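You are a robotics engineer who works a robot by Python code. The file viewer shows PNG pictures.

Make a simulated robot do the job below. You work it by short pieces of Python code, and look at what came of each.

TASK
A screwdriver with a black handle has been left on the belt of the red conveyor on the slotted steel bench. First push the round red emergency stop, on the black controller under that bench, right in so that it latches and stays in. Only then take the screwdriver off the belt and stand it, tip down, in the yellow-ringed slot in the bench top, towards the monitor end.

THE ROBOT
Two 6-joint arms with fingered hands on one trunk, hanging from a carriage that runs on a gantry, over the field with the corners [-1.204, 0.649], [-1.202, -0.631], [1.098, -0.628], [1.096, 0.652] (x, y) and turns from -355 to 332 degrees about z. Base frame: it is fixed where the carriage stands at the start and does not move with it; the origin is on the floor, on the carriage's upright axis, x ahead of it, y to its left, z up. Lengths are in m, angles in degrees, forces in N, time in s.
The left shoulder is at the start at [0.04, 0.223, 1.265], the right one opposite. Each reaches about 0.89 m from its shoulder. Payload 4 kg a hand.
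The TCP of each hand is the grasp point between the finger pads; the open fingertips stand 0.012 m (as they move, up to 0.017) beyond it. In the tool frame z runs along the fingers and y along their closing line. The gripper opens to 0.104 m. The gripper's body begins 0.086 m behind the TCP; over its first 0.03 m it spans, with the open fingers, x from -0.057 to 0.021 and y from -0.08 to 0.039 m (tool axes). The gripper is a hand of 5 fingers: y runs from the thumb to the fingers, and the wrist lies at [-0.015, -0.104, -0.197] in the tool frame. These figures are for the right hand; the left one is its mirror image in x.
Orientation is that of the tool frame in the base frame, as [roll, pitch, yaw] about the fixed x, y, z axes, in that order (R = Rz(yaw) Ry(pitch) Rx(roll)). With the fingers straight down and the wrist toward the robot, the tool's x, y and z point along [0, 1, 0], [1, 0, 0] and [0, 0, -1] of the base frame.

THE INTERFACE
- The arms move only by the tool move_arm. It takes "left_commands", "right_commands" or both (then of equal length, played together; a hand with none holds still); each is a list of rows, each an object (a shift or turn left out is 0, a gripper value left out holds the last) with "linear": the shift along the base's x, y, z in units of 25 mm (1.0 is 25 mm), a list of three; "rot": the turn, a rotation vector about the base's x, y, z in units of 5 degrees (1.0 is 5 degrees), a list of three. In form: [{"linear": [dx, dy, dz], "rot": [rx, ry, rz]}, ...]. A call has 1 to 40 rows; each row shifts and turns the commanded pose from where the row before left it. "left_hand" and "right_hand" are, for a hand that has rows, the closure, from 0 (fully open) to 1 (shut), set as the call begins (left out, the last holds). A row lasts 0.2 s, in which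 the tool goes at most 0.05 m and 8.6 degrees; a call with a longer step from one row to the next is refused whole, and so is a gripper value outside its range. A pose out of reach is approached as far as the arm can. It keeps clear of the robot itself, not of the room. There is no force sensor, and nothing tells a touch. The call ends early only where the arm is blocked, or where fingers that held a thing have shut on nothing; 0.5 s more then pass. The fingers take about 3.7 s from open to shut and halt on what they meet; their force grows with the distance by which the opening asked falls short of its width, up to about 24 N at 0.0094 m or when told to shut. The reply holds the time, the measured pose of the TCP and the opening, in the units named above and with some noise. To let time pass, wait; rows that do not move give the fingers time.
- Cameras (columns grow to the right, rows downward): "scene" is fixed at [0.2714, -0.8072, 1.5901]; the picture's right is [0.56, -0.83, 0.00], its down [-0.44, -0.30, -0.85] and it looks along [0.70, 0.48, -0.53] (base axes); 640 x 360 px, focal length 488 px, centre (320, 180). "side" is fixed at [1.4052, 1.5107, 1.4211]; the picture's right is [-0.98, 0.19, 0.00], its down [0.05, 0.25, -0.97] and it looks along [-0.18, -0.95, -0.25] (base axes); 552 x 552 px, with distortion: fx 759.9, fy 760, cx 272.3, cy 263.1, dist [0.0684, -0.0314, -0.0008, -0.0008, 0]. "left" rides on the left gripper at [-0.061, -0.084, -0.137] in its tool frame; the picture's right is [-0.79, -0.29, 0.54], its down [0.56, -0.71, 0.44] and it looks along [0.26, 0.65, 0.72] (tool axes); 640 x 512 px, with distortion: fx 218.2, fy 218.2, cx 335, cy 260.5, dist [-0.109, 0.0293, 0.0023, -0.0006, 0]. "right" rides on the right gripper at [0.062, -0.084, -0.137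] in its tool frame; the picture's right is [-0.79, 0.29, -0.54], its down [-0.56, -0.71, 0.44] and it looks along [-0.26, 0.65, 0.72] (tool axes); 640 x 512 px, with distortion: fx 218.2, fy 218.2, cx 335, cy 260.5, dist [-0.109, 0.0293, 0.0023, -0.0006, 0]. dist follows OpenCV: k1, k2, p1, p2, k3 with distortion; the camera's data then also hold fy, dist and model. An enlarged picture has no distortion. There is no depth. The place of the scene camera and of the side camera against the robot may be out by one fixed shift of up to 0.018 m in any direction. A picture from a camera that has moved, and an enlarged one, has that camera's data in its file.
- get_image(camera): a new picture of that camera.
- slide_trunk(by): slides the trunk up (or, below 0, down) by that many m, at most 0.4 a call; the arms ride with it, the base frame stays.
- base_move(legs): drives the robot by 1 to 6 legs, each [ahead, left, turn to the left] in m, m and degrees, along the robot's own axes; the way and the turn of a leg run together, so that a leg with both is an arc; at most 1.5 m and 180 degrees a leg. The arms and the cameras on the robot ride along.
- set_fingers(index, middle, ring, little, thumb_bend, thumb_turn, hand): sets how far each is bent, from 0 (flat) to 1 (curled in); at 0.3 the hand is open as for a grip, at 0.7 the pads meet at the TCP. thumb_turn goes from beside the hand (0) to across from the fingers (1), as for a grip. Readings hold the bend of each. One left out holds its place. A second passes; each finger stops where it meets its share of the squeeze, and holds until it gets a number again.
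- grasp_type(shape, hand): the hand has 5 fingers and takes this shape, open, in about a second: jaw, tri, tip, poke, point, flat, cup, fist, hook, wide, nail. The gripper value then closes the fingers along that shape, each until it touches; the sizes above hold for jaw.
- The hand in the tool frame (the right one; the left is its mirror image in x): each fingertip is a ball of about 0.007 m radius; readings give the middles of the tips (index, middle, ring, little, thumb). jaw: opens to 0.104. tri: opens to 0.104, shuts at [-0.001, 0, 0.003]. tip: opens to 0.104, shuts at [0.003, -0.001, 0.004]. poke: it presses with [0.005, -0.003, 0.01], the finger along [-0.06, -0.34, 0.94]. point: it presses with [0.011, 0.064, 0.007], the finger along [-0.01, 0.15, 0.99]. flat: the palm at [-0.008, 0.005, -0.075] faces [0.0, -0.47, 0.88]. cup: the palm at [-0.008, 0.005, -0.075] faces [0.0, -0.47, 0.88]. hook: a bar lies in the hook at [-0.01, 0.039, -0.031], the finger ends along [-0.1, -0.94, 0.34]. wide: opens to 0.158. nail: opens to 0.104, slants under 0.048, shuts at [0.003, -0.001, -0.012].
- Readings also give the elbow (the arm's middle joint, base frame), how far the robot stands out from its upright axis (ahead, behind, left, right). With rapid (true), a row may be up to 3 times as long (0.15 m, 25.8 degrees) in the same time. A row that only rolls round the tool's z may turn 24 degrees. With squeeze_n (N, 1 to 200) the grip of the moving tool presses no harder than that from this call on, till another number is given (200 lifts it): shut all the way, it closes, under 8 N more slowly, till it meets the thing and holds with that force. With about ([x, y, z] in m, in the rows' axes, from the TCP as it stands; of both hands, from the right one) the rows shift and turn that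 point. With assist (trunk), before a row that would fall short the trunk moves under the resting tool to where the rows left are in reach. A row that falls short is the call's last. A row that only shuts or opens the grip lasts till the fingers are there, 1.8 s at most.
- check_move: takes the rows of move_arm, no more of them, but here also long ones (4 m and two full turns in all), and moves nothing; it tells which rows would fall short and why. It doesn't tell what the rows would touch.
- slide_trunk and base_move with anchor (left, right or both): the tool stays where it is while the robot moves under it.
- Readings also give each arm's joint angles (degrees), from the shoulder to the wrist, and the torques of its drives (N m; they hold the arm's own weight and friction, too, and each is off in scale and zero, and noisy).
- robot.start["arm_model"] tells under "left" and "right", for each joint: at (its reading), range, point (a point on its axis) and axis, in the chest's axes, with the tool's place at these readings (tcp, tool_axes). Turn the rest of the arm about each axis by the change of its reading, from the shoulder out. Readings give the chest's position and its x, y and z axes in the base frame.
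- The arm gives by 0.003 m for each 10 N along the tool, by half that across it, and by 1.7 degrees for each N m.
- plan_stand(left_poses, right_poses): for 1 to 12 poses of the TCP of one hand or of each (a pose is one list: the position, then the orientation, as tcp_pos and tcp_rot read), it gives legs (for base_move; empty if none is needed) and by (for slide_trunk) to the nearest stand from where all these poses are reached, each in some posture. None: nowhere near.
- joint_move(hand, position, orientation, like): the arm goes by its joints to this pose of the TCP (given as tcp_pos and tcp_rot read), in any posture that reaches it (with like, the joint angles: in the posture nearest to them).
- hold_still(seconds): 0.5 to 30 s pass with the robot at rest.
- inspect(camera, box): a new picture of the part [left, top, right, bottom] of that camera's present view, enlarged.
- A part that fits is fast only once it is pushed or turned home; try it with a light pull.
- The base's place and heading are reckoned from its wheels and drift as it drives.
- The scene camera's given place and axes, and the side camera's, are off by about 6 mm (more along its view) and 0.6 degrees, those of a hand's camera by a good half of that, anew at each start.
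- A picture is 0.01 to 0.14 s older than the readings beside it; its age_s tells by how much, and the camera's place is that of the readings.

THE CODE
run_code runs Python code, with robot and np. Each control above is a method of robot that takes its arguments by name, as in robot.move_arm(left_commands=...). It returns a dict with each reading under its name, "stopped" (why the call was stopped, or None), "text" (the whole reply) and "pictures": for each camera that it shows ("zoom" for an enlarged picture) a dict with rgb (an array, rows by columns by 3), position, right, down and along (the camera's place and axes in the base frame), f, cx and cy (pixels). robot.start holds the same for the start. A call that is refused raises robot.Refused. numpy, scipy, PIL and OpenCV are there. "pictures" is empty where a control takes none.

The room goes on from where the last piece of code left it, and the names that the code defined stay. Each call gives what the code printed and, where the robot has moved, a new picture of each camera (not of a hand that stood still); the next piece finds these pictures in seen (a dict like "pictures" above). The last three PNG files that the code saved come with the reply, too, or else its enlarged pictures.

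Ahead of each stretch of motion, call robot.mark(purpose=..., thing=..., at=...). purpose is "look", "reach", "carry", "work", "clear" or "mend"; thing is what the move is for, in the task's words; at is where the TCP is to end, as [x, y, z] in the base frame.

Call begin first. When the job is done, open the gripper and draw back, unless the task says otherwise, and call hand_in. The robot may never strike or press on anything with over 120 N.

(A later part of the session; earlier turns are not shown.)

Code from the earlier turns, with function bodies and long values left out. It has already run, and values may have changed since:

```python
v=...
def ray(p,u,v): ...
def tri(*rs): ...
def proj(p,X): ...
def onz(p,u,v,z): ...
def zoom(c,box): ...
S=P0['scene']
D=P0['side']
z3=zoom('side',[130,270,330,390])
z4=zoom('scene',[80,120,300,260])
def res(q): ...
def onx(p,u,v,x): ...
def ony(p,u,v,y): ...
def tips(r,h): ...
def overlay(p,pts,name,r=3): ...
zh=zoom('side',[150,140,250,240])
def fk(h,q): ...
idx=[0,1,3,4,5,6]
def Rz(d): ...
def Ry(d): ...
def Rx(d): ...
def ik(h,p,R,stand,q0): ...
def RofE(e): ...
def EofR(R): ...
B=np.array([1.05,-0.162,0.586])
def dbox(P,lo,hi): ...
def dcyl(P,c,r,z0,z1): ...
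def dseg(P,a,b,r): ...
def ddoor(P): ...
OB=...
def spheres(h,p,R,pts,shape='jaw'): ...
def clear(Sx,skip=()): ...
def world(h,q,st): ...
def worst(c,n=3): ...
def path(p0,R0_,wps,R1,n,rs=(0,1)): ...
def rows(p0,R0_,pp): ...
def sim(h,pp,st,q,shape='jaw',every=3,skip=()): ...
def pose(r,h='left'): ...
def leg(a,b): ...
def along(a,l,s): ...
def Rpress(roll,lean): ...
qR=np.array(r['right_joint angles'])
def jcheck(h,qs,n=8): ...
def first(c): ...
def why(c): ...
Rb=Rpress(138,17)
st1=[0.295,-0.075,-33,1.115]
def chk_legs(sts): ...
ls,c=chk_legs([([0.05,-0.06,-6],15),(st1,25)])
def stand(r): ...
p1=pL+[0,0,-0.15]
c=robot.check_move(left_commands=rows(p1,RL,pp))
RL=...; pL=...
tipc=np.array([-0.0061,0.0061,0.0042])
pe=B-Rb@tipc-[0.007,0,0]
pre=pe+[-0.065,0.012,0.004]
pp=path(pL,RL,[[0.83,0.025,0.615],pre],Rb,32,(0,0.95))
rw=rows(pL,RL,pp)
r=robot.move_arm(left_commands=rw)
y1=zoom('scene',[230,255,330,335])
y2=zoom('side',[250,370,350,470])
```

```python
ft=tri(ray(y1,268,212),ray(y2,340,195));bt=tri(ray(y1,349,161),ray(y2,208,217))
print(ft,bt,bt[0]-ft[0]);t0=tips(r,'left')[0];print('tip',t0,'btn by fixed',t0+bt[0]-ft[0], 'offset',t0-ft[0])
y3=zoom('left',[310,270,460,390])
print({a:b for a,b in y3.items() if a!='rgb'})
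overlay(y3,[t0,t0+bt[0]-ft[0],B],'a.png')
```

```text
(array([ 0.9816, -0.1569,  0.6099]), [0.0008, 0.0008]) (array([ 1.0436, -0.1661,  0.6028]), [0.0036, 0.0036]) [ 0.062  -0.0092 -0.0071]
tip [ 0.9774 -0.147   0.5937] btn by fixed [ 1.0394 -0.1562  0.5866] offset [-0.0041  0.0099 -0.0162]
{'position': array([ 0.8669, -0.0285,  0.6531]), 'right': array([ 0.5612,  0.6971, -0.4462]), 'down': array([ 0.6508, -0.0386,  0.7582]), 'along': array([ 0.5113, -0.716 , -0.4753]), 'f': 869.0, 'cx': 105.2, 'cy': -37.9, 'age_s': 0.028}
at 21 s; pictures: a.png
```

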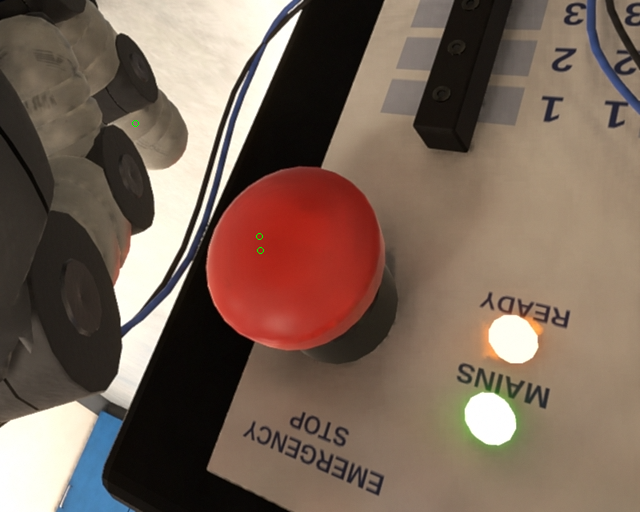

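```python
def lin(ds): return [{'linear':(np.array(d)/0.025).tolist()} for d in ds]
rpre=r;p,R=pose(r)
ds=[[0.008,-0.002,-0.001],[0.014,-0.004,-0.003],[0.014,-0.003,-0.002],[0.009,0,0],[0.006,0,0],[0.004,0,0]]+[[0.0025,0,0]]*6
robot.mark(purpose='work',thing='red emergency stop',at=(p+np.sum(ds,0)).tolist())
r=robot.move_arm(left_commands=lin(ds));print(r['stopped'],r['left_tcp_pos'],p+np.sum(ds,0),r['left_tcp_rot'],r['left_joint torques'],r['left_bend'])
y1=zoom('scene',[230,255,330,335]);y2=zoom('side',[250,370,350,470]);y3=zoom('left',[290,250,440,370])
```

```text
None [1.038, -0.1598, 0.5909] [ 1.0449 -0.1597  0.5911] [-110.0, -41.0, -85.8] [19.38, 6.74, 0.42, 8.05, -1.5, 2.14, 0.02] [0.72, 0.93, 0.95, 0.96, 1.0, 1.0]
at 24 s; pictures: scene, right, left, side, 065_zoom.png, 066_zoom.png, 067_zoom.png
```

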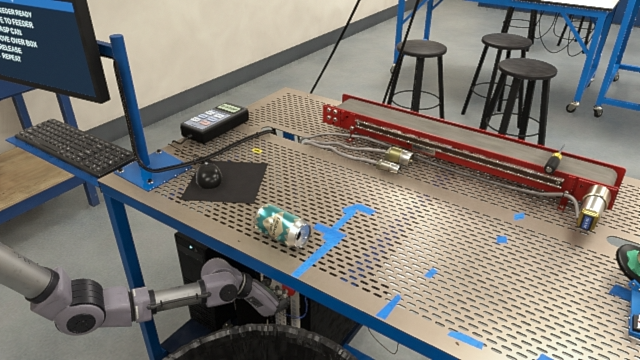

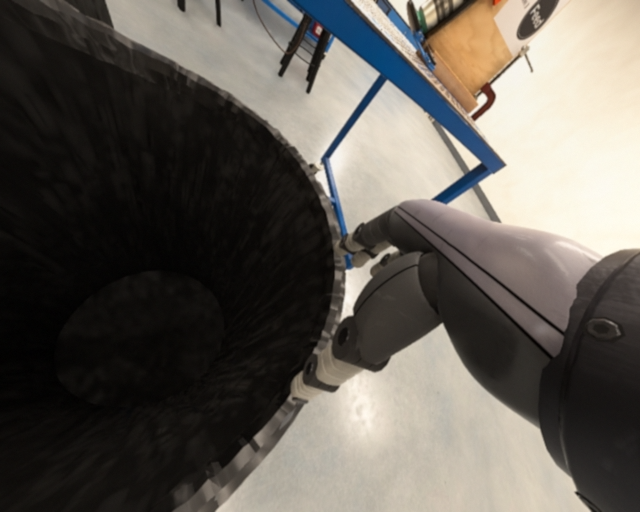

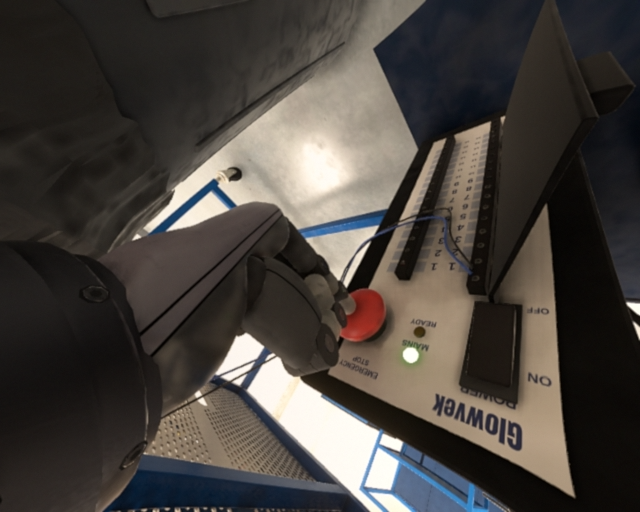

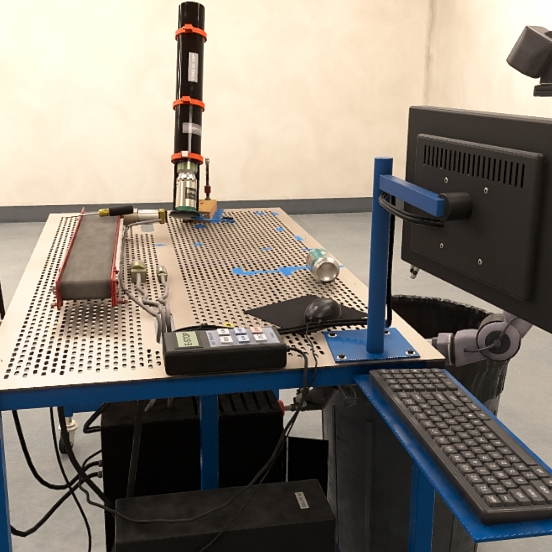

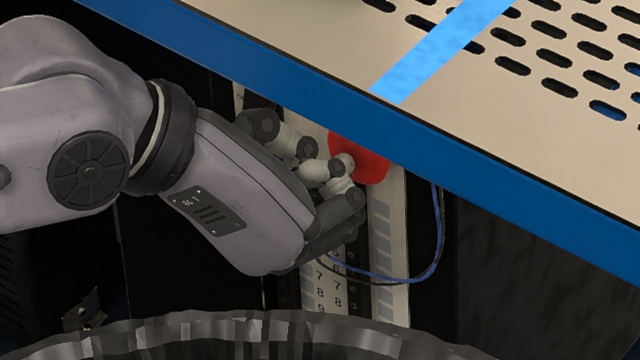

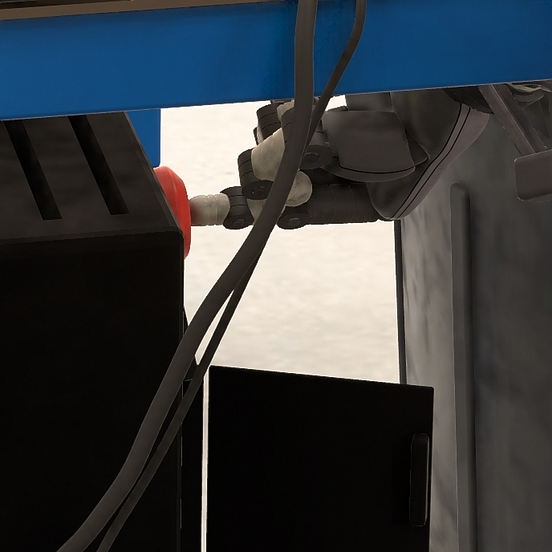

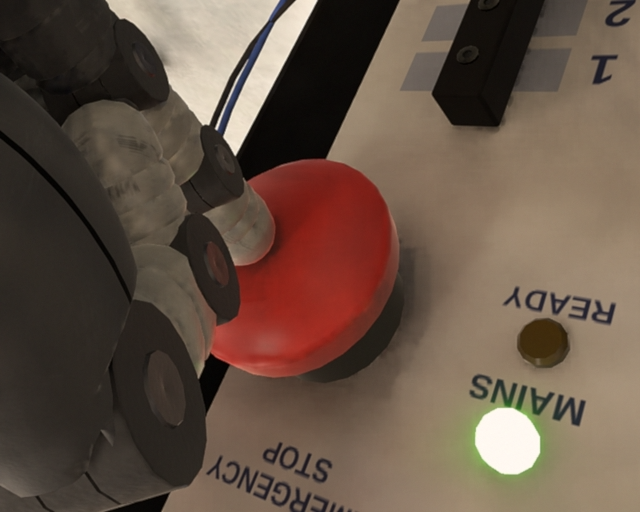

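```python
print(onz(zh,335,455,0.907),onz(zh,465,455,0.907))
OB['feeder']=lambda P:dbox(P,(1.1,-1.5,0.89),(1.27,-0.95,1.6))
OB['switch']=lambda P:dbox(P,(1.02,-0.97,0.89),(1.2,-0.83,0.94))
off=np.array([-0.004,0.01,-0.016])
butt=np.array([1.3846,-0.699,1.0107])+off;tipS=np.array([1.5796,-0.6993,0.9935])+off
ax=(tipS-butt)/np.linalg.norm(tipS-butt);slot=np.array([1.2155,0.058,0.907])+off
alpha=22
def Rfrom(a,y,al):
    a=np.array(a,float);y=np.array(y,float);y=y-a*(a@y);y/=np.linalg.norm(y);n=np.cross(a,y);c,s=np.cos(np.radians(al)),np.sin(np.radians(al))
    return np.array([c*a-s*n,y,s*a+c*n]).T
Rg=Rfrom(ax,[0,-1,0],alpha);pg=butt+ax*0.034
def Rins(phi): return Rfrom([0,0,-1],Rz(phi)@[0,1,0],alpha)
pi0=slot+[0,0,0.064];pi1=slot+[0,0,0.19]
def torso(st):
    o=[(st[0],st[1],st[3]+z,0.13) for z in (-0.3,-0.15,0,0.15,0.3)]
    return np.array(o)
def los(Sx,a,b): return float((dseg(Sx[:,:3],a,b,0)-Sx[:,3]).min())
sc=np.array(S['position'])
rows_=[]
qg0=[20,0,0,80,40,-50,0]
import itertools,time
t0_=time.time()
for hd,x,y,z in itertools.product((-35,-25,-15,-5),(0.7,0.78,0.86),(-0.61,-0.53,-0.45),(1.4,1.5)):
    st=[x,y,hd,z]
    qg,e,pts=ik('left',pg,Rg,st,qg0)
    if e>0.01 or qg[3]<20 or qg[1]<(-9 if qg[0]<25 else -15): continue
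    Sg=spheres('left',pg,Rg,pts)
    a=world('right',qR,st);SR=spheres('right',*a);cr=worst(clear(SR),1)
    for phi in (0,30,60):
        q=qg;ok=True;m6=99
        for p_,R_ in path(pg+[0,0,0.06],Rg,[pi1],Rins(phi),6)+[(pi0,Rins(phi))]:
            qp=q;ptsp=pts;q,e,pts=ik('left',p_,R_,st,q);ok&=e<0.01;m6=min(m6,abs(q[5]))
            if not ok: break
        if not ok: continue
        S1=np.vstack([spheres('left',pi1,Rins(phi),ptsp,'hold'),SR,torso(st)])
        print(st,phi,np.round(qg[idx]),np.round(q[idx]),'m6',round(m6),'los slot %.2f sd %.2f'%(los(S1,sc,slot),los(np.vstack([SR,torso(st)]),sc,pg)),cr,worst(clear(spheres('left',pi0,Rins(phi),pts,'hold'),('bench',)),1))
print(time.time()-t0_)
```

```text
[ 1.1306 -0.9762  0.907 ] [ 1.0533 -0.9612  0.907 ]
[0.78, -0.61, -35, 1.5] 60 [ 15.  12.  85.  35. -68. -64.] [ -22.   37.   41.  -14.  -73. -142.] m6 73 los slot 0.07 sd 0.02 [('feeder', 0.063)] [('mouse', 0.044)]
[0.7, -0.61, -25, 1.5] 0 [ 43.   3.  43.  35. -60. -83.] [ -15.   46.   15. -119.  -33.  -79.] m6 33 los slot 0.02 sd 0.02 [('feeder', 0.053)] [('mouse', 0.005)]
[0.78, -0.61, -15, 1.5] 0 [ 33. -11.  59.  23. -67. -81.] [ -22.   45.   34. -111.  -33.  -93.] m6 33 los slot 0.07 sd 0.02 [('feeder', -0.09)] [('mouse', 0.005)]
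8.262900829315186
at 24 s; pictures: none, as the robot has not moved
```

```python
for st in ([0.78,-0.5,-35,1.45],[0.8,-0.45,-35,1.45],[0.8,-0.45,-40,1.45],[0.82,-0.4,-45,1.45],[0.75,-0.5,-30,1.42],[0.8,-0.45,-40,1.5]):
    qg,e,pts=ik('left',pg,Rg,st,qg0);a=world('right',qR,st);SR=spheres('right',*a)
    print(st,np.round(qg[idx]),round(e,3),'los %.2f'%los(np.vstack([SR,torso(st)]),sc,pg),a[0],worst(clear(SR),2),worst(clear(torso(st)),1))
for z in (1.45,):
 for hd,x,y in itertools.product((-40,-20,0),(0.5,0.6,0.7),(-0.3,-0.15,0.0)):
  st=[x,y,hd,z];a=world('right',qR,st);SR=spheres('right',*a)
  for phi in (-30,0,20,70):
    best=None
    for g in ([10,10,0,70,-70,-50,-100],[10,10,0,70,-110,-50,-70],[0,10,0,60,-30,-60,-130]):
        q,e,pts=ik('left',pi0,Rins(phi),st,g)
        if e<0.01 and q[5]<0: best=q;break
    if best is None or q[1]<-8 or q[3]<25 or q[5]>-25 or q[5]<-100: continue
    q1,e,pts1=ik('left',pi1,Rins(phi),st,q)
    S1=np.vstack([spheres('left',pi1,Rins(phi),pts1,'hold'),SR,torso(st)])
    print(st,phi,np.round(q[idx]),np.round(q1[idx]),'los %.2f'%los(S1,sc,slot),worst(clear(spheres('left',pi0,Rins(phi),pts,'hold'),('bench',)),1),worst(clear(SR),1))
```

```text
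[0.78, -0.5, -35, 1.45] [ 26.  -1.  79.  21. -71. -61.] 0.0 los -0.02 [ 0.9706 -1.0117  1.1135] [('feeder', 0.063), ('tube', 0.114)] [('bench', 0.134)]
[0.8, -0.45, -35, 1.45] [ 29.  -8.  74.  14. -69. -60.] 0.0 los 0.02 [ 0.9906 -0.9617  1.1135] [('feeder', 0.043), ('tube', 0.083)] [('can', 0.117)]
[0.8, -0.45, -40, 1.45] [ 25.  -2.  81.  17. -70. -56.] 0.0 los 0.03 [ 0.9453 -0.9764  1.1135] [('feeder', 0.09), ('tube', 0.133)] [('can', 0.117)]
[0.82, -0.4, -45, 1.45] [ 24.  -3.  81.  13. -68. -51.] 0.0 los 0.04 [ 0.9188 -0.937   1.1135] [('feeder', 0.12), ('tube', 0.159)] [('can', 0.087)]
[0.75, -0.5, -30, 1.42] [ 36.  -5.  69.  20. -72. -65.] 0.0 los -0.02 [ 0.9845 -0.9931  1.0835] [('feeder', 0.047), ('tube', 0.098)] [('bench', 0.116)]
[0.8, -0.45, -40, 1.5] [ 25.  -2.  72.  18. -62. -59.] 0.0 los 0.02 [ 0.9453 -0.9764  1.1635] [('feeder', 0.09), ('tube', 0.127)] [('can', 0.157)]
[0.5, -0.3, -40, 1.45] -30 [ -28.   49.   52.  -91.  -30. -113.] [ -66.   78.   81.  -49.  -55. -116.] los 0.08 [('mouse', 0.005)] [('bench', 0.256)]
[0.5, -0.3, -40, 1.45] 0 [ -17.   36.   61.  -49.  -54. -158.] [ -37.   58.   92.  -24.  -73. -161.] los 0.08 [('mouse', 0.005)] [('bench', 0.256)]
[0.5, -0.3, -40, 1.45] 20 [  -3.   31.   54.  -44.  -71. -164.] [ -16.   45.   86.  -26.  -89. -172.] los 0.07 [('mouse', 0.01)] [('bench', 0.256)]
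[0.5, -0.15, -40, 1.45] -30 [ -19.   35.   67.  -72.  -35. -153.] [ -34.   52.   96.  -42.  -51. -169.] los 0.05 [('mouse', 0.005)] [('bench', 0.256)]
[0.5, -0.15, -40, 1.45] 0 [  -4.   22.   64.  -59.  -63. -171.] [ -13.   30.   88.  -53.  -71. -172.] los 0.05 [('mouse', 0.005)] [('bench', 0.256)]
[0.5, -0.15, -40, 1.45] 20 [  10.   17.   51.  -57.  -79. -168.] [   4.   21.   74.  -57.  -90. -172.] los 0.03 [('mouse', 0.01)] [('bench', 0.256)]
[0.5, 0.0, -40, 1.45] -30 [  -4.   18.   66.  -75.  -39. -172.] [ -11.   25.   86.  -71.  -42. -172.] los 0.01 [('mouse', 0.005)] [('bench', 0.256)]
[0.5, 0.0, -40, 1.45] 0 [  11.    8.   53.  -72.  -69. -172.] [   8.    9.   71.  -77.  -74. -172.] los 0.01 [('mouse', 0.005)] [('bench', 0.256)]
[0.5, 0.0, -40, 1.45] 20 [  28.    5.   29.  -68.  -84. -160.] [  24.    5.   54.  -71.  -96. -172.] los 0.01 [('mouse', 0.01)] [('bench', 0.256)]
[0.6, -0.3, -40, 1.45] -30 [ -46.   47.   69.  -81.  -43. -120.] [ -66.   63.   91.  -58.  -69. -124.] los 0.01 [('mouse', 0.005)] [('bench', 0.214)]
[0.6, -0.3, -40, 1.45] 0 [ -34.   34.   79.  -50.  -64. -154.] [ -60.   64.  108.  -24.  -86. -144.] los 0.01 [('mouse', 0.005)] [('bench', 0.214)]
[0.6, -0.3, -40, 1.45] 20 [ -21.   29.   75.  -43.  -81. -161.] [ -35.   46.  104.  -25. -100. -164.] los 0.01 [('mouse', 0.01)] [('bench', 0.214)]
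[0.6, -0.15, -40, 1.45] -30 [ -33.   31.   82.  -74.  -44. -153.] [ -50.   52.  110.  -49.  -63. -161.] los 0.07 [('mouse', 0.005)] [('bench', 0.214)]
[0.6, -0.15, -40, 1.45] 0 [ -19.   17.   81.  -62.  -70. -170.] [ -28.   26.  104.  -56.  -77. -172.] los 0.07 [('mouse', 0.005)] [('bench', 0.214)]
[0.6, -0.15, -40, 1.45] 20 [  -6.   12.   72.  -59.  -87. -169.] [ -11.   17.   93.  -60.  -95. -172.] los 0.03 [('mouse', 0.01)] [('bench', 0.214)]
[0.6, 0.0, -40, 1.45] 20 [  10.   -2.   56.  -72.  -92. -168.] [   8.   -2.   74.  -79.  -99. -172.] los -0.03 [('mouse', 0.01)] [('bench', 0.214)]
[0.7, -0.3, -40, 1.45] -30 [ -58.   41.   78.  -84.  -52. -119.] [ -66.   47.   96.  -71.  -77. -129.] los -0.04 [('mouse', 0.005)] [('switch', 0.202)]
[0.7, -0.3, -40, 1.45] 0 [ -46.   28.   88.  -57.  -69. -149.] [ -66.   50.  116.  -39.  -91. -146.] los -0.04 [('mouse', 0.005)] [('switch', 0.202)]
[0.7, -0.3, -40, 1.45] 20 [ -35.   23.   88.  -47.  -86. -157.] [ -49.   40.  116.  -32. -105. -159.] los -0.04 [('mouse', 0.01)] [('switch', 0.202)]
[0.7, -0.15, -40, 1.45] -30 [ -45.   25.   91.  -82.  -49. -150.] [ -60.   41.  118.  -62.  -65. -161.] los 0.04 [('mouse', 0.005)] [('bench', 0.207)]
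[0.7, -0.15, -40, 1.45] 0 [ -31.    9.   91.  -70.  -72. -167.] [ -40.   15.  114.  -67.  -78. -172.] los 0.04 [('mouse', 0.005)] [('bench', 0.207)]
[0.7, -0.15, -40, 1.45] 20 [ -19.    5.   85.  -65.  -90. -168.] [ -25.    8.  106.  -70.  -96. -172.] los 0.04 [('mouse', 0.01)] [('bench', 0.207)]
[0.7, 0.0, -40, 1.45] -30 [ -30.    4.   91.  -89.  -46. -170.] [ -37.    8.  110.  -88.  -47. -172.] los -0.03 [('monitor', -0.017)] [('bench', 0.207)]
[0.7, 0.0, -40, 1.45] 0 [ -16.   -8.   81.  -86.  -74. -172.] [ -20.   -9.   99.  -94.  -73. -172.] los -0.03 [('mouse', 0.005)] [('bench', 0.207)]
[0.5, -0.3, -20, 1.45] 0 [  10.   21.   47.  -74.  -41. -168.] [   3.   26.   69.  -68.  -46. -172.] los 0.01 [('mouse', 0.005)] [('bench', 0.207)]
[0.5, -0.3, -20, 1.45] 20 [  23.   14.   32.  -73.  -59. -165.] [  17.   16.   57.  -71.  -69. -172.] los 0.01 [('mouse', 0.01)] [('bench', 0.207)]
[0.5, -0.15, -20, 1.45] 0 [  16.    6.   46.  -83.  -51. -172.] [  12.    7.   65.  -86.  -55. -172.] los 0.04 [('mouse', 0.005)] [('bench', 0.207)]
[0.5, 0.0, -20, 1.45] -30 [  14.    3.   50. -100.  -27. -170.] [   9.    4.   70.  -99.  -25. -172.] los -0.04 [('mouse', 0.005)] [('can', 0.192)]
[0.6, -0.3, -20, 1.45] 0 [  -9.   20.   70.  -68.  -48. -172.] [ -17.   29.   91.  -62.  -53. -172.] los -0.05 [('mouse', 0.005)] [('switch', 0.179)]
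[0.6, -0.15, -20, 1.45] 20 [  10.   -2.   55.  -80.  -75. -172.] [   8.   -3.   72.  -88.  -79. -172.] los 0.00 [('mouse', 0.01)] [('bench', 0.207)]
[0.7, -0.3, -20, 1.45] -30 [ -35.   39.   79.  -96.  -31. -133.] [ -58.   66.  106.  -61.  -52. -144.] los -0.03 [('mouse', 0.005)] [('tube', 0.126)]
[0.7, -0.3, -20, 1.45] 0 [ -25.   19.   84.  -70.  -53. -168.] [ -35.   31.  107.  -59.  -61. -172.] los -0.03 [('mouse', 0.005)] [('tube', 0.126)]
[0.7, -0.3, -20, 1.45] 20 [ -14.   11.   79.  -67.  -71. -172.] [ -21.   16.   99.  -68.  -75. -172.] los -0.03 [('mouse', 0.01)] [('tube', 0.126)]
[0.7, -0.15, -20, 1.45] -30 [ -27.   16.   87.  -92.  -28. -163.] [ -34.   24.  107.  -79.  -32. -172.] los -0.03 [('mouse', 0.005)] [('bench', 0.207)]
[0.7, 0.0, -20, 1.45] -30 [ -18.   -6.   83. -107.  -29. -172.] [ -23.   -7.  101. -109.  -26. -172.] los -0.01 [('mouse', 0.005)] [('can', 0.172)]
[0.6, -0.3, 0, 1.45] 20 [  20.   -2.   41.  -90.  -56. -170.] [  16.   -3.   61.  -94.  -60. -172.] los -0.00 [('mouse', 0.01)] [('bench', 0.207)]
at 24 s; pictures: none, as the robot has not moved
```

```python
print('mouse top',tri(ray(z4,368,122),ray(z3,530,195))[0]+off)
OB['mouse']=lambda P:dseg(P,(1.0,0.03,0.897),(1.04,0.075,0.897),0.036)
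print([onz(z4,*uv,0.91)+off for uv in [(370,178),(336,155),(403,152)]])
alpha=23;Rg=Rfrom(ax,[0,-1,0],alpha)
out=[]
for z,hd,x,y,phi in itertools.product((1.45,1.52),(-40,-30,-20),(0.52,0.6,0.68),(-0.4,-0.3,-0.2),(-20,-5,10,35)):
    st=[x,y,hd,z];a=world('right',qR,st);SR=spheres('right',*a)
    q,e,pts=ik('left',pi0,Rins(phi),st,[-10,30,0,60,-70,-45,-140])
    if e>0.005 or q[3]<30 or q[5]>-28: continue
    q1,e,pts1=ik('left',pi1,Rins(phi),st,q)
    if e>0.005 or min(q1[6],q[6])<-160 or q1[0]<-48: continue
    S1=np.vstack([spheres('left',pi1,Rins(phi),pts1,'hold'),SR,torso(st)])
    l_=los(S1,sc,slot)
    if l_<0.035: continue
    print(st,phi,np.round(q[idx]),np.round(q1[idx]),'los %.2f'%l_,worst(clear(spheres('left',pi0,Rins(phi),pts,'hold'),('bench',)),1),worst(clear(SR),1))
```

```text
mouse top [1.0135 0.0619 0.9302]
[array([0.9793, 0.029 , 0.894 ]), array([0.991 , 0.0893, 0.894 ]), array([1.034 , 0.0364, 0.894 ])]
[0.52, -0.3, -40, 1.52] -20 [ -16.   38.   39.  -94.  -33. -118.] [ -42.   53.   77.  -51.  -46. -143.] los 0.06 [('mouse', 0.029)] [('bench', 0.307)]
[0.52, -0.3, -40, 1.52] -5 [ -12.   32.   42.  -70.  -43. -141.] [ -33.   46.   81.  -39.  -60. -160.] los 0.06 [('mouse', 0.035)] [('bench', 0.307)]
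at 24 s; pictures: none, as the robot has not moved
```

```python
robot.mark(purpose='clear',thing='red emergency stop',at=[0.73,0.0,0.68])
r=robot.move_arm(left_commands=lin([[-0.008,0,0],[-0.014,0.001,0],[-0.014,0.004,0.001]]));print(r['stopped'],r['left_tcp_pos'],r['left_joint torques'])
y2=zoom('side',[250,370,350,470]);y3=zoom('left',[290,250,440,370]);y4=zoom('side',[150,300,250,380])
pL,RL=pose(r);Rw=Rz(7)@Rg
pp=path(pL,RL,[[0.93,-0.1,0.605],[0.82,-0.02,0.635],[0.73,0.01,0.68]],Rw,20,(0.12,1))
rw=rows(pL,RL,pp);print(max(np.linalg.norm(x['rot'])*5 for x in rw))
q=sim('left',pp,stand(r),r['left_joint angles'],'poke',2)
print(robot.check_move(left_commands=rw)['text'])
```

```text
None [1.0079, -0.154, 0.5945] [14.69, 1.88, 0.34, 7.35, -0.6, 1.23, 0.11]
7.650563948444333
0 [ 1.0017 -0.1499  0.5953] [  15.    3.   72.   15.  -37. -138.] 0.0 [('bin', 0.056), ('ctrl', 0.064), ('bench', 0.069)]
2 [ 0.9821 -0.1369  0.5977] [  10.    3.   78.   14.  -38. -137.] 0.0 [('bin', 0.055), ('bench', 0.069), ('door', 0.076)]
4 [ 0.9551 -0.1183  0.6012] [   5.    4.   86.   13.  -42. -131.] 0.0 [('bin', 0.05), ('bench', 0.068), ('door', 0.07)]
6 [ 0.9233 -0.0948  0.6061] [  -1.    5.   95.   13.  -47. -121.] 0.0 [('bin', 0.049), ('door', 0.066), ('bench', 0.067)]
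8 [ 0.8892 -0.0676  0.6129] [  -6.    7.  104.   15.  -53. -106.] 0.0 [('bin', 0.057), ('binhandle', 0.067), ('bench', 0.067)]
10 [ 0.8541 -0.0409  0.6225] [-11.  12. 112.  20. -59. -89.] 0.0 [('binhandle', 0.061), ('bench', 0.069), ('bin', 0.072)]
12 [ 0.819  -0.0195  0.6354] [-16.  18. 120.  25. -62. -71.] 0.0 [('binhandle', 0.07), ('bench', 0.077), ('bin', 0.083)]
14 [ 0.7858 -0.0056  0.6508] [-22.  24. 127.  29. -62. -55.] 0.0 [('binhandle', 0.077), ('bench', 0.089), ('bin', 0.089)]
16 [0.7573 0.003  0.6654] [-28.  30. 132.  31. -59. -42.] 0.0 [('binhandle', 0.09), ('bin', 0.097), ('bench', 0.101)]
18 [0.7366 0.0084 0.6764] [-32.  34. 136.  31. -57. -34.] 0.0 [('bin', 0.1), ('binhandle', 0.103), ('bench', 0.105)]
19 [0.73 0.01 0.68] [-34.  36. 137.  31. -56. -31.] 0.0 [('bin', 0.101), ('binhandle', 0.106), ('bench', 0.107)]
every row is in reach
left fingertips at the last pose, as now bent (base frame): [[0.727, 0.009, 0.675], [0.726, 0.013, 0.727], [0.738, 0.017, 0.741], [0.75, 0.022, 0.751], [0.712, 0.011, 0.716]]
at 25 s; pictures: scene, right, left, side, 070_zoom.png, 071_zoom.png, 072_zoom.png
```

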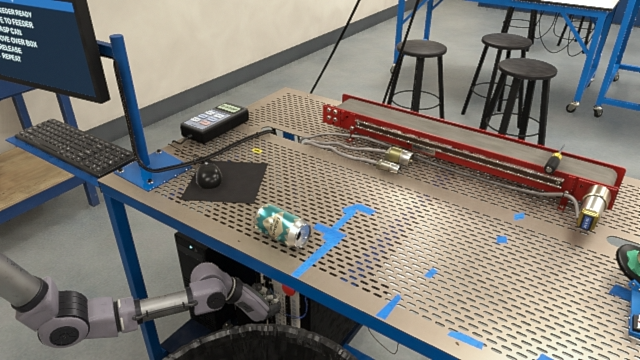

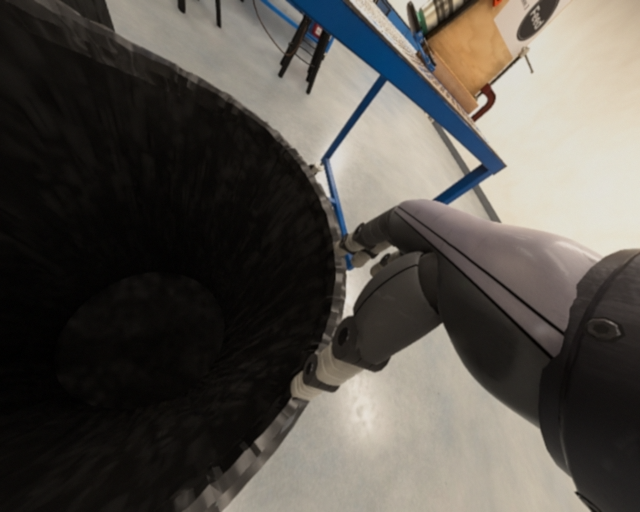

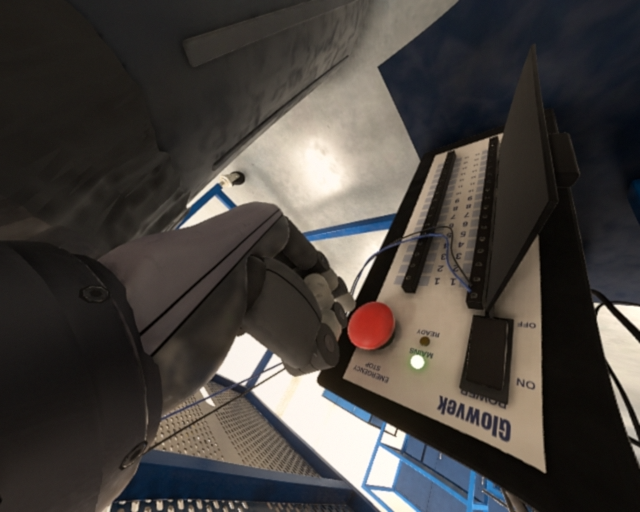

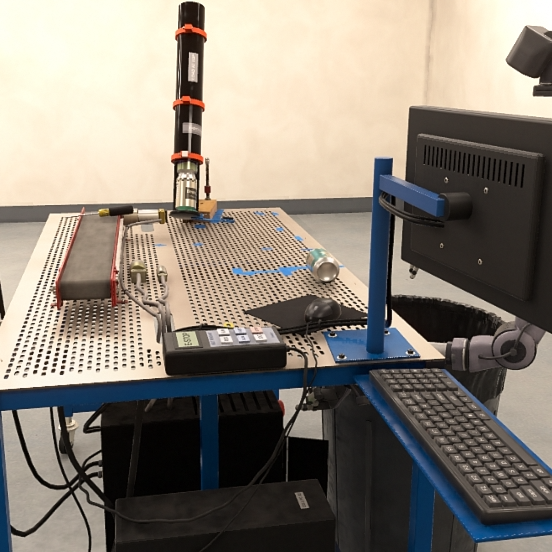

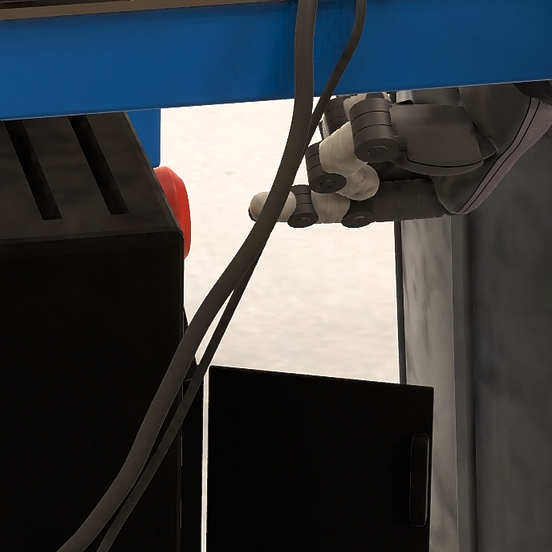

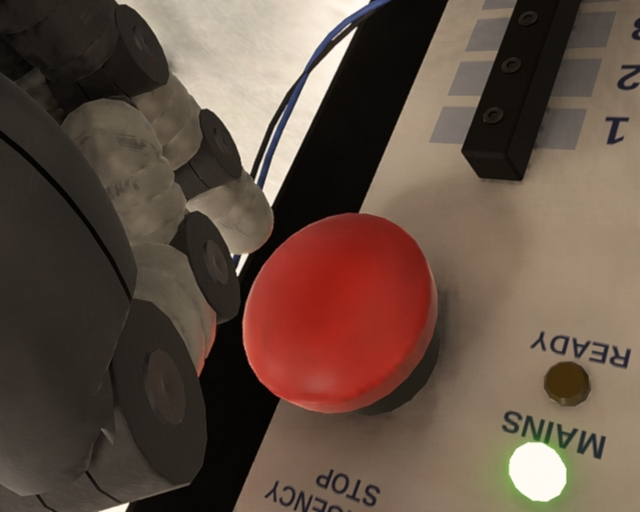

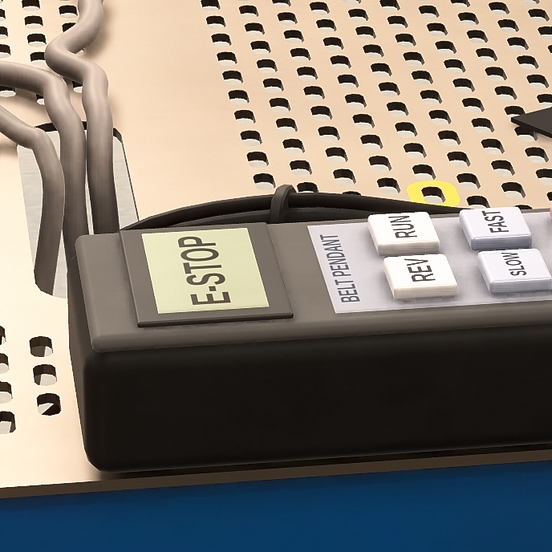

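```python
pp=path(pL,RL,[[0.93,-0.1,0.605],[0.82,-0.02,0.633],[0.745,0.005,0.665]],Rw,20,(0.12,1))
rw=rows(pL,RL,pp);print(max(np.linalg.norm(x['rot'])*5 for x in rw))
q=sim('left',pp,stand(r),r['left_joint angles'],'poke',4)
robot.mark(purpose='clear',thing='red emergency stop',at=[0.745,0.005,0.665])
r=robot.move_arm(left_commands=rw);print(r['stopped'],r['left_tcp_pos'],r['left_tcp_rot'],r['left_joint angles'])
if r['stopped'] is None and r['left_tcp_pos'][0]<0.755:
    robot.mark(purpose='reach',thing='screwdriver',at=pg.tolist())
    r=robot.slide_trunk(by=0.4);print(r['text'])
    stG=[0.785,-0.45,-40,1.516];lg=leg(stand(r),stG);print(lg)
    for s in np.linspace(0,1,7):
        st=along(stand(r),lg,s)+[1.516];a=world('left',r['left_joint angles'],st);b=world('right',r['right_joint angles'],st)
        print(np.round(st,2),a[0],worst(clear(spheres('left',*a)),1),worst(clear(spheres('right',*b)),1),worst(clear(torso(st)),1))
```

```text
7.650563948444333
0 [ 1.002  -0.1501  0.5952] [  15.    3.   72.   15.  -37. -138.] 0.0 [('bin', 0.056), ('ctrl', 0.063), ('bench', 0.069)]
4 [ 0.9581 -0.1206  0.6008] [   6.    4.   85.   13.  -42. -131.] 0.0 [('bin', 0.05), ('bench', 0.068), ('door', 0.071)]
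8 [ 0.8961 -0.0729  0.6112] [  -4.    7.  102.   15.  -53. -106.] 0.0 [('bin', 0.057), ('bench', 0.063), ('binhandle', 0.072)]
12 [ 0.8303 -0.0254  0.6293] [-14.  17. 117.  25. -62. -72.] 0.0 [('bench', 0.067), ('binhandle', 0.072), ('bin', 0.081)]
16 [ 0.7714 -0.0021  0.6532] [-25.  28. 128.  32. -60. -45.] 0.0 [('binhandle', 0.08), ('bench', 0.092), ('bin', 0.093)]
19 [0.745 0.005 0.665] [-30.  32. 133.  33. -57. -36.] 0.0 [('binhandle', 0.093), ('bin', 0.099), ('bench', 0.106)]
None [0.7449, 0.0056, 0.6637] [180.0, -18.3, 7.0] [-30.0, 32.0, 0.0, 132.7, 32.5, -57.2, -36.2]
t: 34.8
left_tcp_pos: [0.7458, 0.0052, 1.0638]
left_tcp_rot: [-179.9, -18.3, 7.0]
left_gripper_width: 0.0
left_shape: poke
left_bend: [0.71, 0.93, 0.95, 0.96, 1.0, 1.0]
left_fingertips: [[-0.006, -0.0001, 0.0024], [0.0106, -0.0034, -0.0471], [0.0257, -0.007, -0.0559], [0.0418, -0.0095, -0.0623], [-0.0054, -0.0041, -0.0418]]
left_joint angles: [-30.1, 32.1, 0.0, 132.7, 32.5, -57.1, -36.1]
left_joint torques: [1.89, 6.65, 0.26, 7.09, -0.82, 1.0, 0.13]
left_elbow: [0.4442, 0.3106, 1.248]
right_tcp_pos: [0.4985, -0.577, 1.1774]
right_tcp_rot: [180.0, 0.0, 57.1]
right_gripper_width: 0.1036
right_shape: jaw
right_bend: [0.3, 0.3, 0.3, 0.3, 0.3, 0.98]
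right_fingertips: [[0.0107, 0.0575, 0.0028], [-0.0101, 0.0588, 0.0042], [-0.0311, 0.0591, -0.0002], [-0.0543, 0.055, -0.0185], [-0.0006, -0.0584, 0.0016]]
right_joint angles: [3.8, 13.5, 0.0, 129.6, 11.3, -95.6, 8.6]
right_joint torques: [9.29, 4.21, -0.37, 6.39, -0.69, 0.72, 0.13]
right_elbow: [0.2021, -0.3748, 1.1834]
trunk travel left (down, up): [-0.688, 0.112]
robot x, y, heading: [0.2898, -0.0726, -32.9]
stands out: [0.526, 0.15, 0.481, 0.372]
chest position: [0.289, -0.074, 1.5151]
chest axes: [[0.8395, -0.5434, -0.0001], [0.5434, 0.8395, 0.0], [0.0001, 0.0, 1.0]]
[0.6227575614615826, -0.007686900274497259, -7.0854194798725345]
[  0.29  -0.07 -32.91   1.52] [0.7453 0.0053 1.0641] [('monitor', 0.127)] [('bench', 0.4)] [('bin', 0.412)]
[  0.37  -0.13 -34.1    1.52] [ 0.8326 -0.0625  1.0641] [('monitor', 0.121)] [('bench', 0.349)] [('bin', 0.387)]
[  0.46  -0.19 -35.28   1.52] [ 0.9186 -0.132   1.0641] [('can', 0.085)] [('bench', 0.309)] [('bench', 0.376)]
[  0.54  -0.25 -36.46   1.52] [ 1.0031 -0.2033  1.0641] [('can', 0.087)] [('bench', 0.282)] [('can', 0.307)]
[  0.62  -0.32 -37.64   1.52] [ 1.0861 -0.2764  1.0641] [('can', 0.132)] [('feeder', 0.257)] [('can', 0.242)]
[  0.71  -0.38 -38.82   1.52] [ 1.1676 -0.3511  1.0641] [('bench', 0.155)] [('feeder', 0.174)] [('can', 0.194)]
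[  0.79  -0.45 -40.     1.52] [ 1.2476 -0.4276  1.0641] [('conv', 0.144)] [('feeder', 0.105)] [('can', 0.175)]
at 35 s; pictures: scene, right, left, side
```

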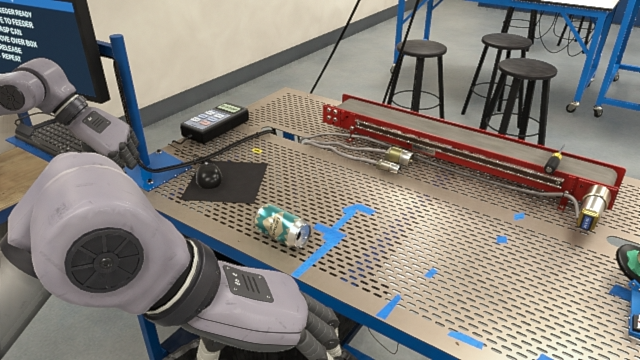

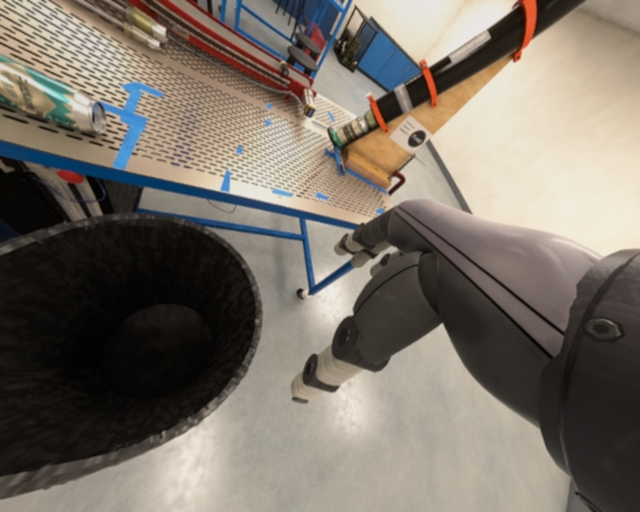

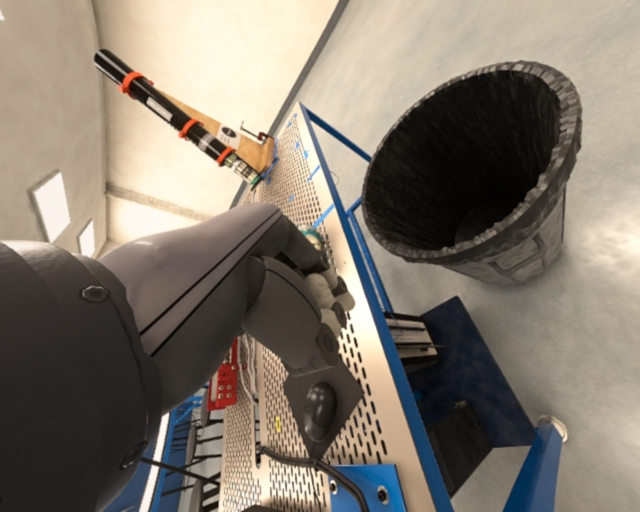

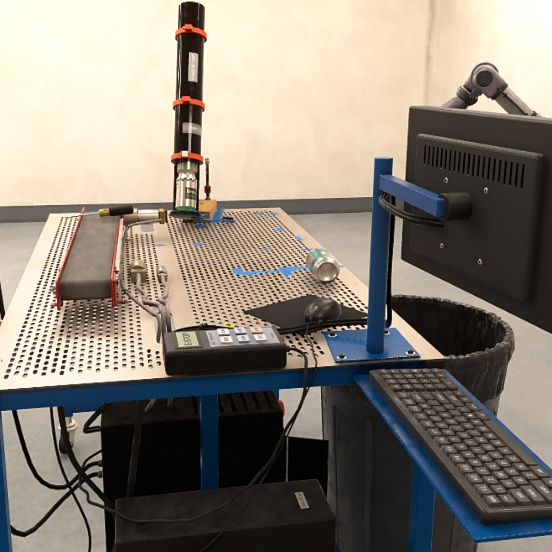

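```python
print('sign',tri(ray(seen['right'],416,138),ray(seen['left'],229,133)))
print('clamp',tri(ray(seen['right'],399,178),ray(seen['left'],262,136)))
print('ring2',tri(ray(seen['right'],430,83),ray(seen['left'],188,128),ray(D,188,103)))
s1=zoom('scene',[510,135,600,185]);s2=zoom('side',[55,165,145,255])
```

```text
sign (array([ 1.1552, -1.1565,  1.1132]), [0.0012, 0.0012])
clamp (array([ 1.1003, -1.1997,  0.9589]), [0.0012, 0.0012])
ring2 (array([ 1.1859, -1.0584,  1.2791]), [0.0117, 0.0043, 0.0141])
at 35 s; pictures: 078_zoom.png, 079_zoom.png
```

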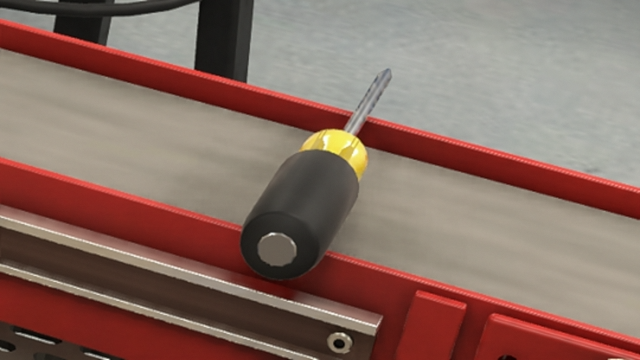

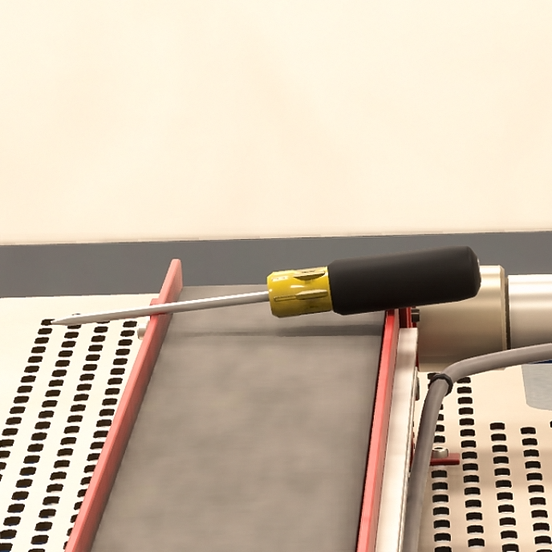

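```python
bF=tri(ray(s1,276,249),ray(s2,480,272));tF=tri(ray(s1,390,69),ray(s2,50,322));print(bF,tF,np.linalg.norm(bF[0]-tF[0]))
robot.mark(purpose='reach',thing='screwdriver',at=pg.tolist())
r=robot.base_move(legs=[lg]);print(r['stopped'],r.get('cut short'),stand(r))
r=robot.grasp_type(shape='jaw',hand='left');print(r['text'])
pL,RL=pose(r)
ax=(tF[0]-bF[0]);ax/=np.linalg.norm(ax);Rg=Rfrom(ax,[0,-1,0],alpha);pg=bF[0]+off+ax*0.032
ppre=pg+[-0.008,0,0.055]
pp=path(pL,RL,[(pL+ppre)/2+[0,0,0.022],ppre],Rg,12)
sim('left',pp,stand(r),r['left_joint angles'],'jaw',3)
print(robot.check_move(left_commands=rows(pL,RL,pp+[(pg,Rg)]))['text'])
```

```text
(array([ 1.3837, -0.6988,  1.0111]), [0.0006, 0.0006]) (array([ 1.5811, -0.7001,  0.9935]), [0.0014, 0.0014]) 0.1982136916486825
None None [0.7764, -0.4437, -40.120283163855106, 1.5151]
t: 39.3
left_tcp_pos: [1.2402, -0.4217, 1.0647]
left_tcp_rot: [-179.9, -18.2, -0.4]
left_gripper_width: 0.0937
left_shape: jaw
left_bend: [0.33, 0.35, 0.36, 0.41, 0.35, 0.98]
left_fingertips: [[-0.011, 0.055, 0.0039], [0.0097, 0.0526, 0.0048], [0.0294, 0.0509, 0.002], [0.0531, 0.046, -0.0141], [0.0005, -0.0569, 0.001]]
left_joint angles: [-30.1, 32.2, 0.0, 132.8, 32.5, -57.2, -36.0]
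left_joint torques: [1.22, 6.33, 0.29, 7.11, -0.72, 1.22, 0.17]
left_elbow: [0.9786, -0.0802, 1.2481]
right_tcp_pos: [0.9217, -0.9713, 1.1789]
right_tcp_rot: [-180.0, 0.0, 49.9]
right_gripper_width: 0.1036
right_shape: jaw
right_bend: [0.3, 0.3, 0.3, 0.3, 0.3, 0.98]
right_fingertips: [[0.0107, 0.0575, 0.0028], [-0.0101, 0.0588, 0.0042], [-0.0311, 0.0591, -0.0002], [-0.0543, 0.055, -0.0185], [-0.0006, -0.0584, 0.0016]]
right_joint angles: [3.9, 13.6, 0.0, 129.7, 11.4, -95.8, 8.7]
right_joint torques: [8.77, 4.09, -0.3, 6.22, -0.75, 0.78, 0.1]
right_elbow: [0.6571, -0.7374, 1.181]
trunk travel left (down, up): [-0.688, 0.112]
robot x, y, heading: [0.776, -0.4462, -40.2]
stands out: [0.526, 0.15, 0.481, 0.372]
chest position: [0.7767, -0.4439, 1.5151]
chest axes: [[0.7647, -0.6444, 0.0], [0.6444, 0.7647, 0.0], [0.0, 0.0, 1.0]]
0 [ 1.2471 -0.433   1.0667] [-27.  30. 132.  33. -60. -37.] 0.0 [('conv', 0.146), ('bench', 0.157), ('can', 0.221)]
3 [ 1.2873 -0.4987  1.0765] [-10.  16. 124.  30. -75. -46.] 0.0 [('conv', 0.124), ('can', 0.16), ('bench', 0.167)]
6 [ 1.3404 -0.5856  1.0745] [  8.   5. 107.  22. -78. -53.] 0.0 [('conv', 0.096), ('motor', 0.127), ('can', 0.161)]
9 [ 1.3863 -0.6609  1.056 ] [ 21.  -1.  86.  18. -71. -57.] 0.0 [('conv', 0.061), ('motor', 0.064), ('bench', 0.147)]
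11 [ 1.4035 -0.689   1.0472] [ 27.  -2.  76.  17. -67. -58.] 0.0 [('motor', 0.048), ('conv', 0.048), ('bench', 0.138)]
every row is in reach
left fingertips at the last pose, as now bent (base frame): [[1.402, -0.748, 0.985], [1.422, -0.748, 0.991], [1.441, -0.747, 1.0], [1.458, -0.744, 1.026], [1.413, -0.631, 0.99]]
at 40 s; pictures: scene, right, left, side
```

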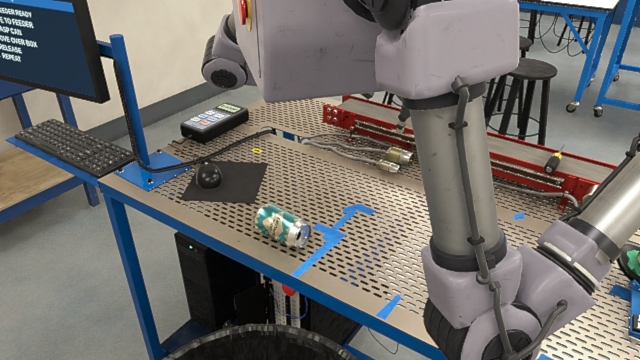

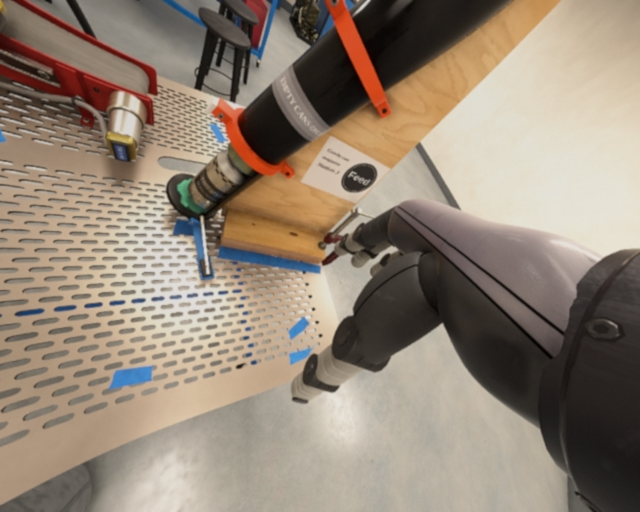

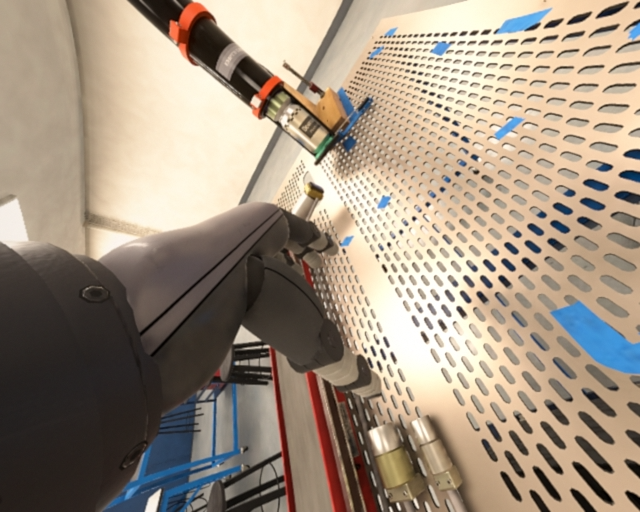

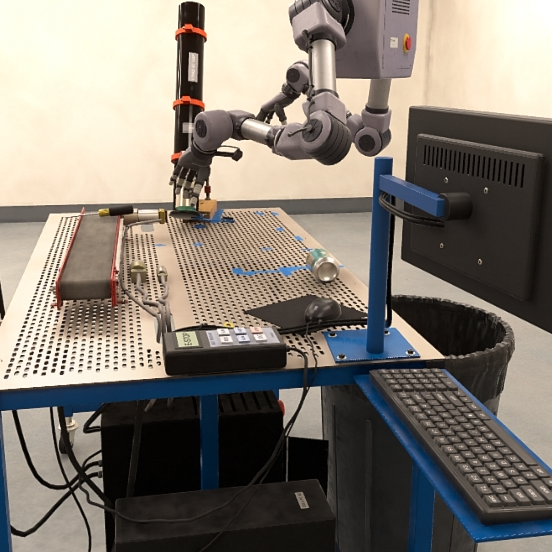

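```python
ppre=pg+[-0.006,0,0.05]
pp=path(pL,RL,[(pL+ppre)/2+[0,0,0.02],ppre],Rg,12)
robot.mark(purpose='reach',thing='screwdriver',at=pg.tolist())
r=robot.move_arm(left_commands=rows(pL,RL,pp),left_hand=0.35);print(r['text'][:700])
g1=zoom('scene',[500,110,610,185]);g2=zoom('side',[70,150,160,240]);g3=zoom('left',[220,200,460,440])
print(tips(r,'left'))
```

```text
t: 43.0
left_tcp_pos: [1.4061, -0.6907, 1.0416]
left_tcp_rot: [-179.9, -18.2, -0.4]
left_gripper_width: 0.0674
left_shape: jaw
left_bend: [0.44, 0.44, 0.44, 0.44, 0.44, 0.99]
left_fingertips: [[-0.0093, 0.0413, 0.0042], [0.0098, 0.0411, 0.0039], [0.0294, 0.0405, -0.0008], [0.0507, 0.0385, -0.0128], [-0.0007, -0.042, 0.0026]]
left_joint angles: [26.9, -2.0, 0.0, 74.6, 17.1, -65.4, -58.0]
left_joint torques: [17.1, -0.14, 0.44, 8.22, -0.38, 1.08, 0.11]
left_elbow: [1.084, -0.4293, 1.2239]
right_tcp_pos: [0.9216, -0.9712, 1.1788]
right_tcp_rot: [-180.0, 0.0, 49.9]
right_gripper_width: 0.1036
right_shape: jaw
right_bend: [0.3, 0.3, 0.3, 0.3, 0.3, 0.98]
right_fingertips: [[0.0107, 0.0575, 0.0028]
[[ 1.3983 -0.7319  1.0346]
 [ 1.4164 -0.7319  1.0409]
 [ 1.4335 -0.7314  1.0515]
 [ 1.45   -0.7295  1.0695]
 [ 1.4065 -0.6487  1.039 ]]
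at 43 s; pictures: scene, left, side, 085_zoom.png, 086_zoom.png, 087_zoom.png
```

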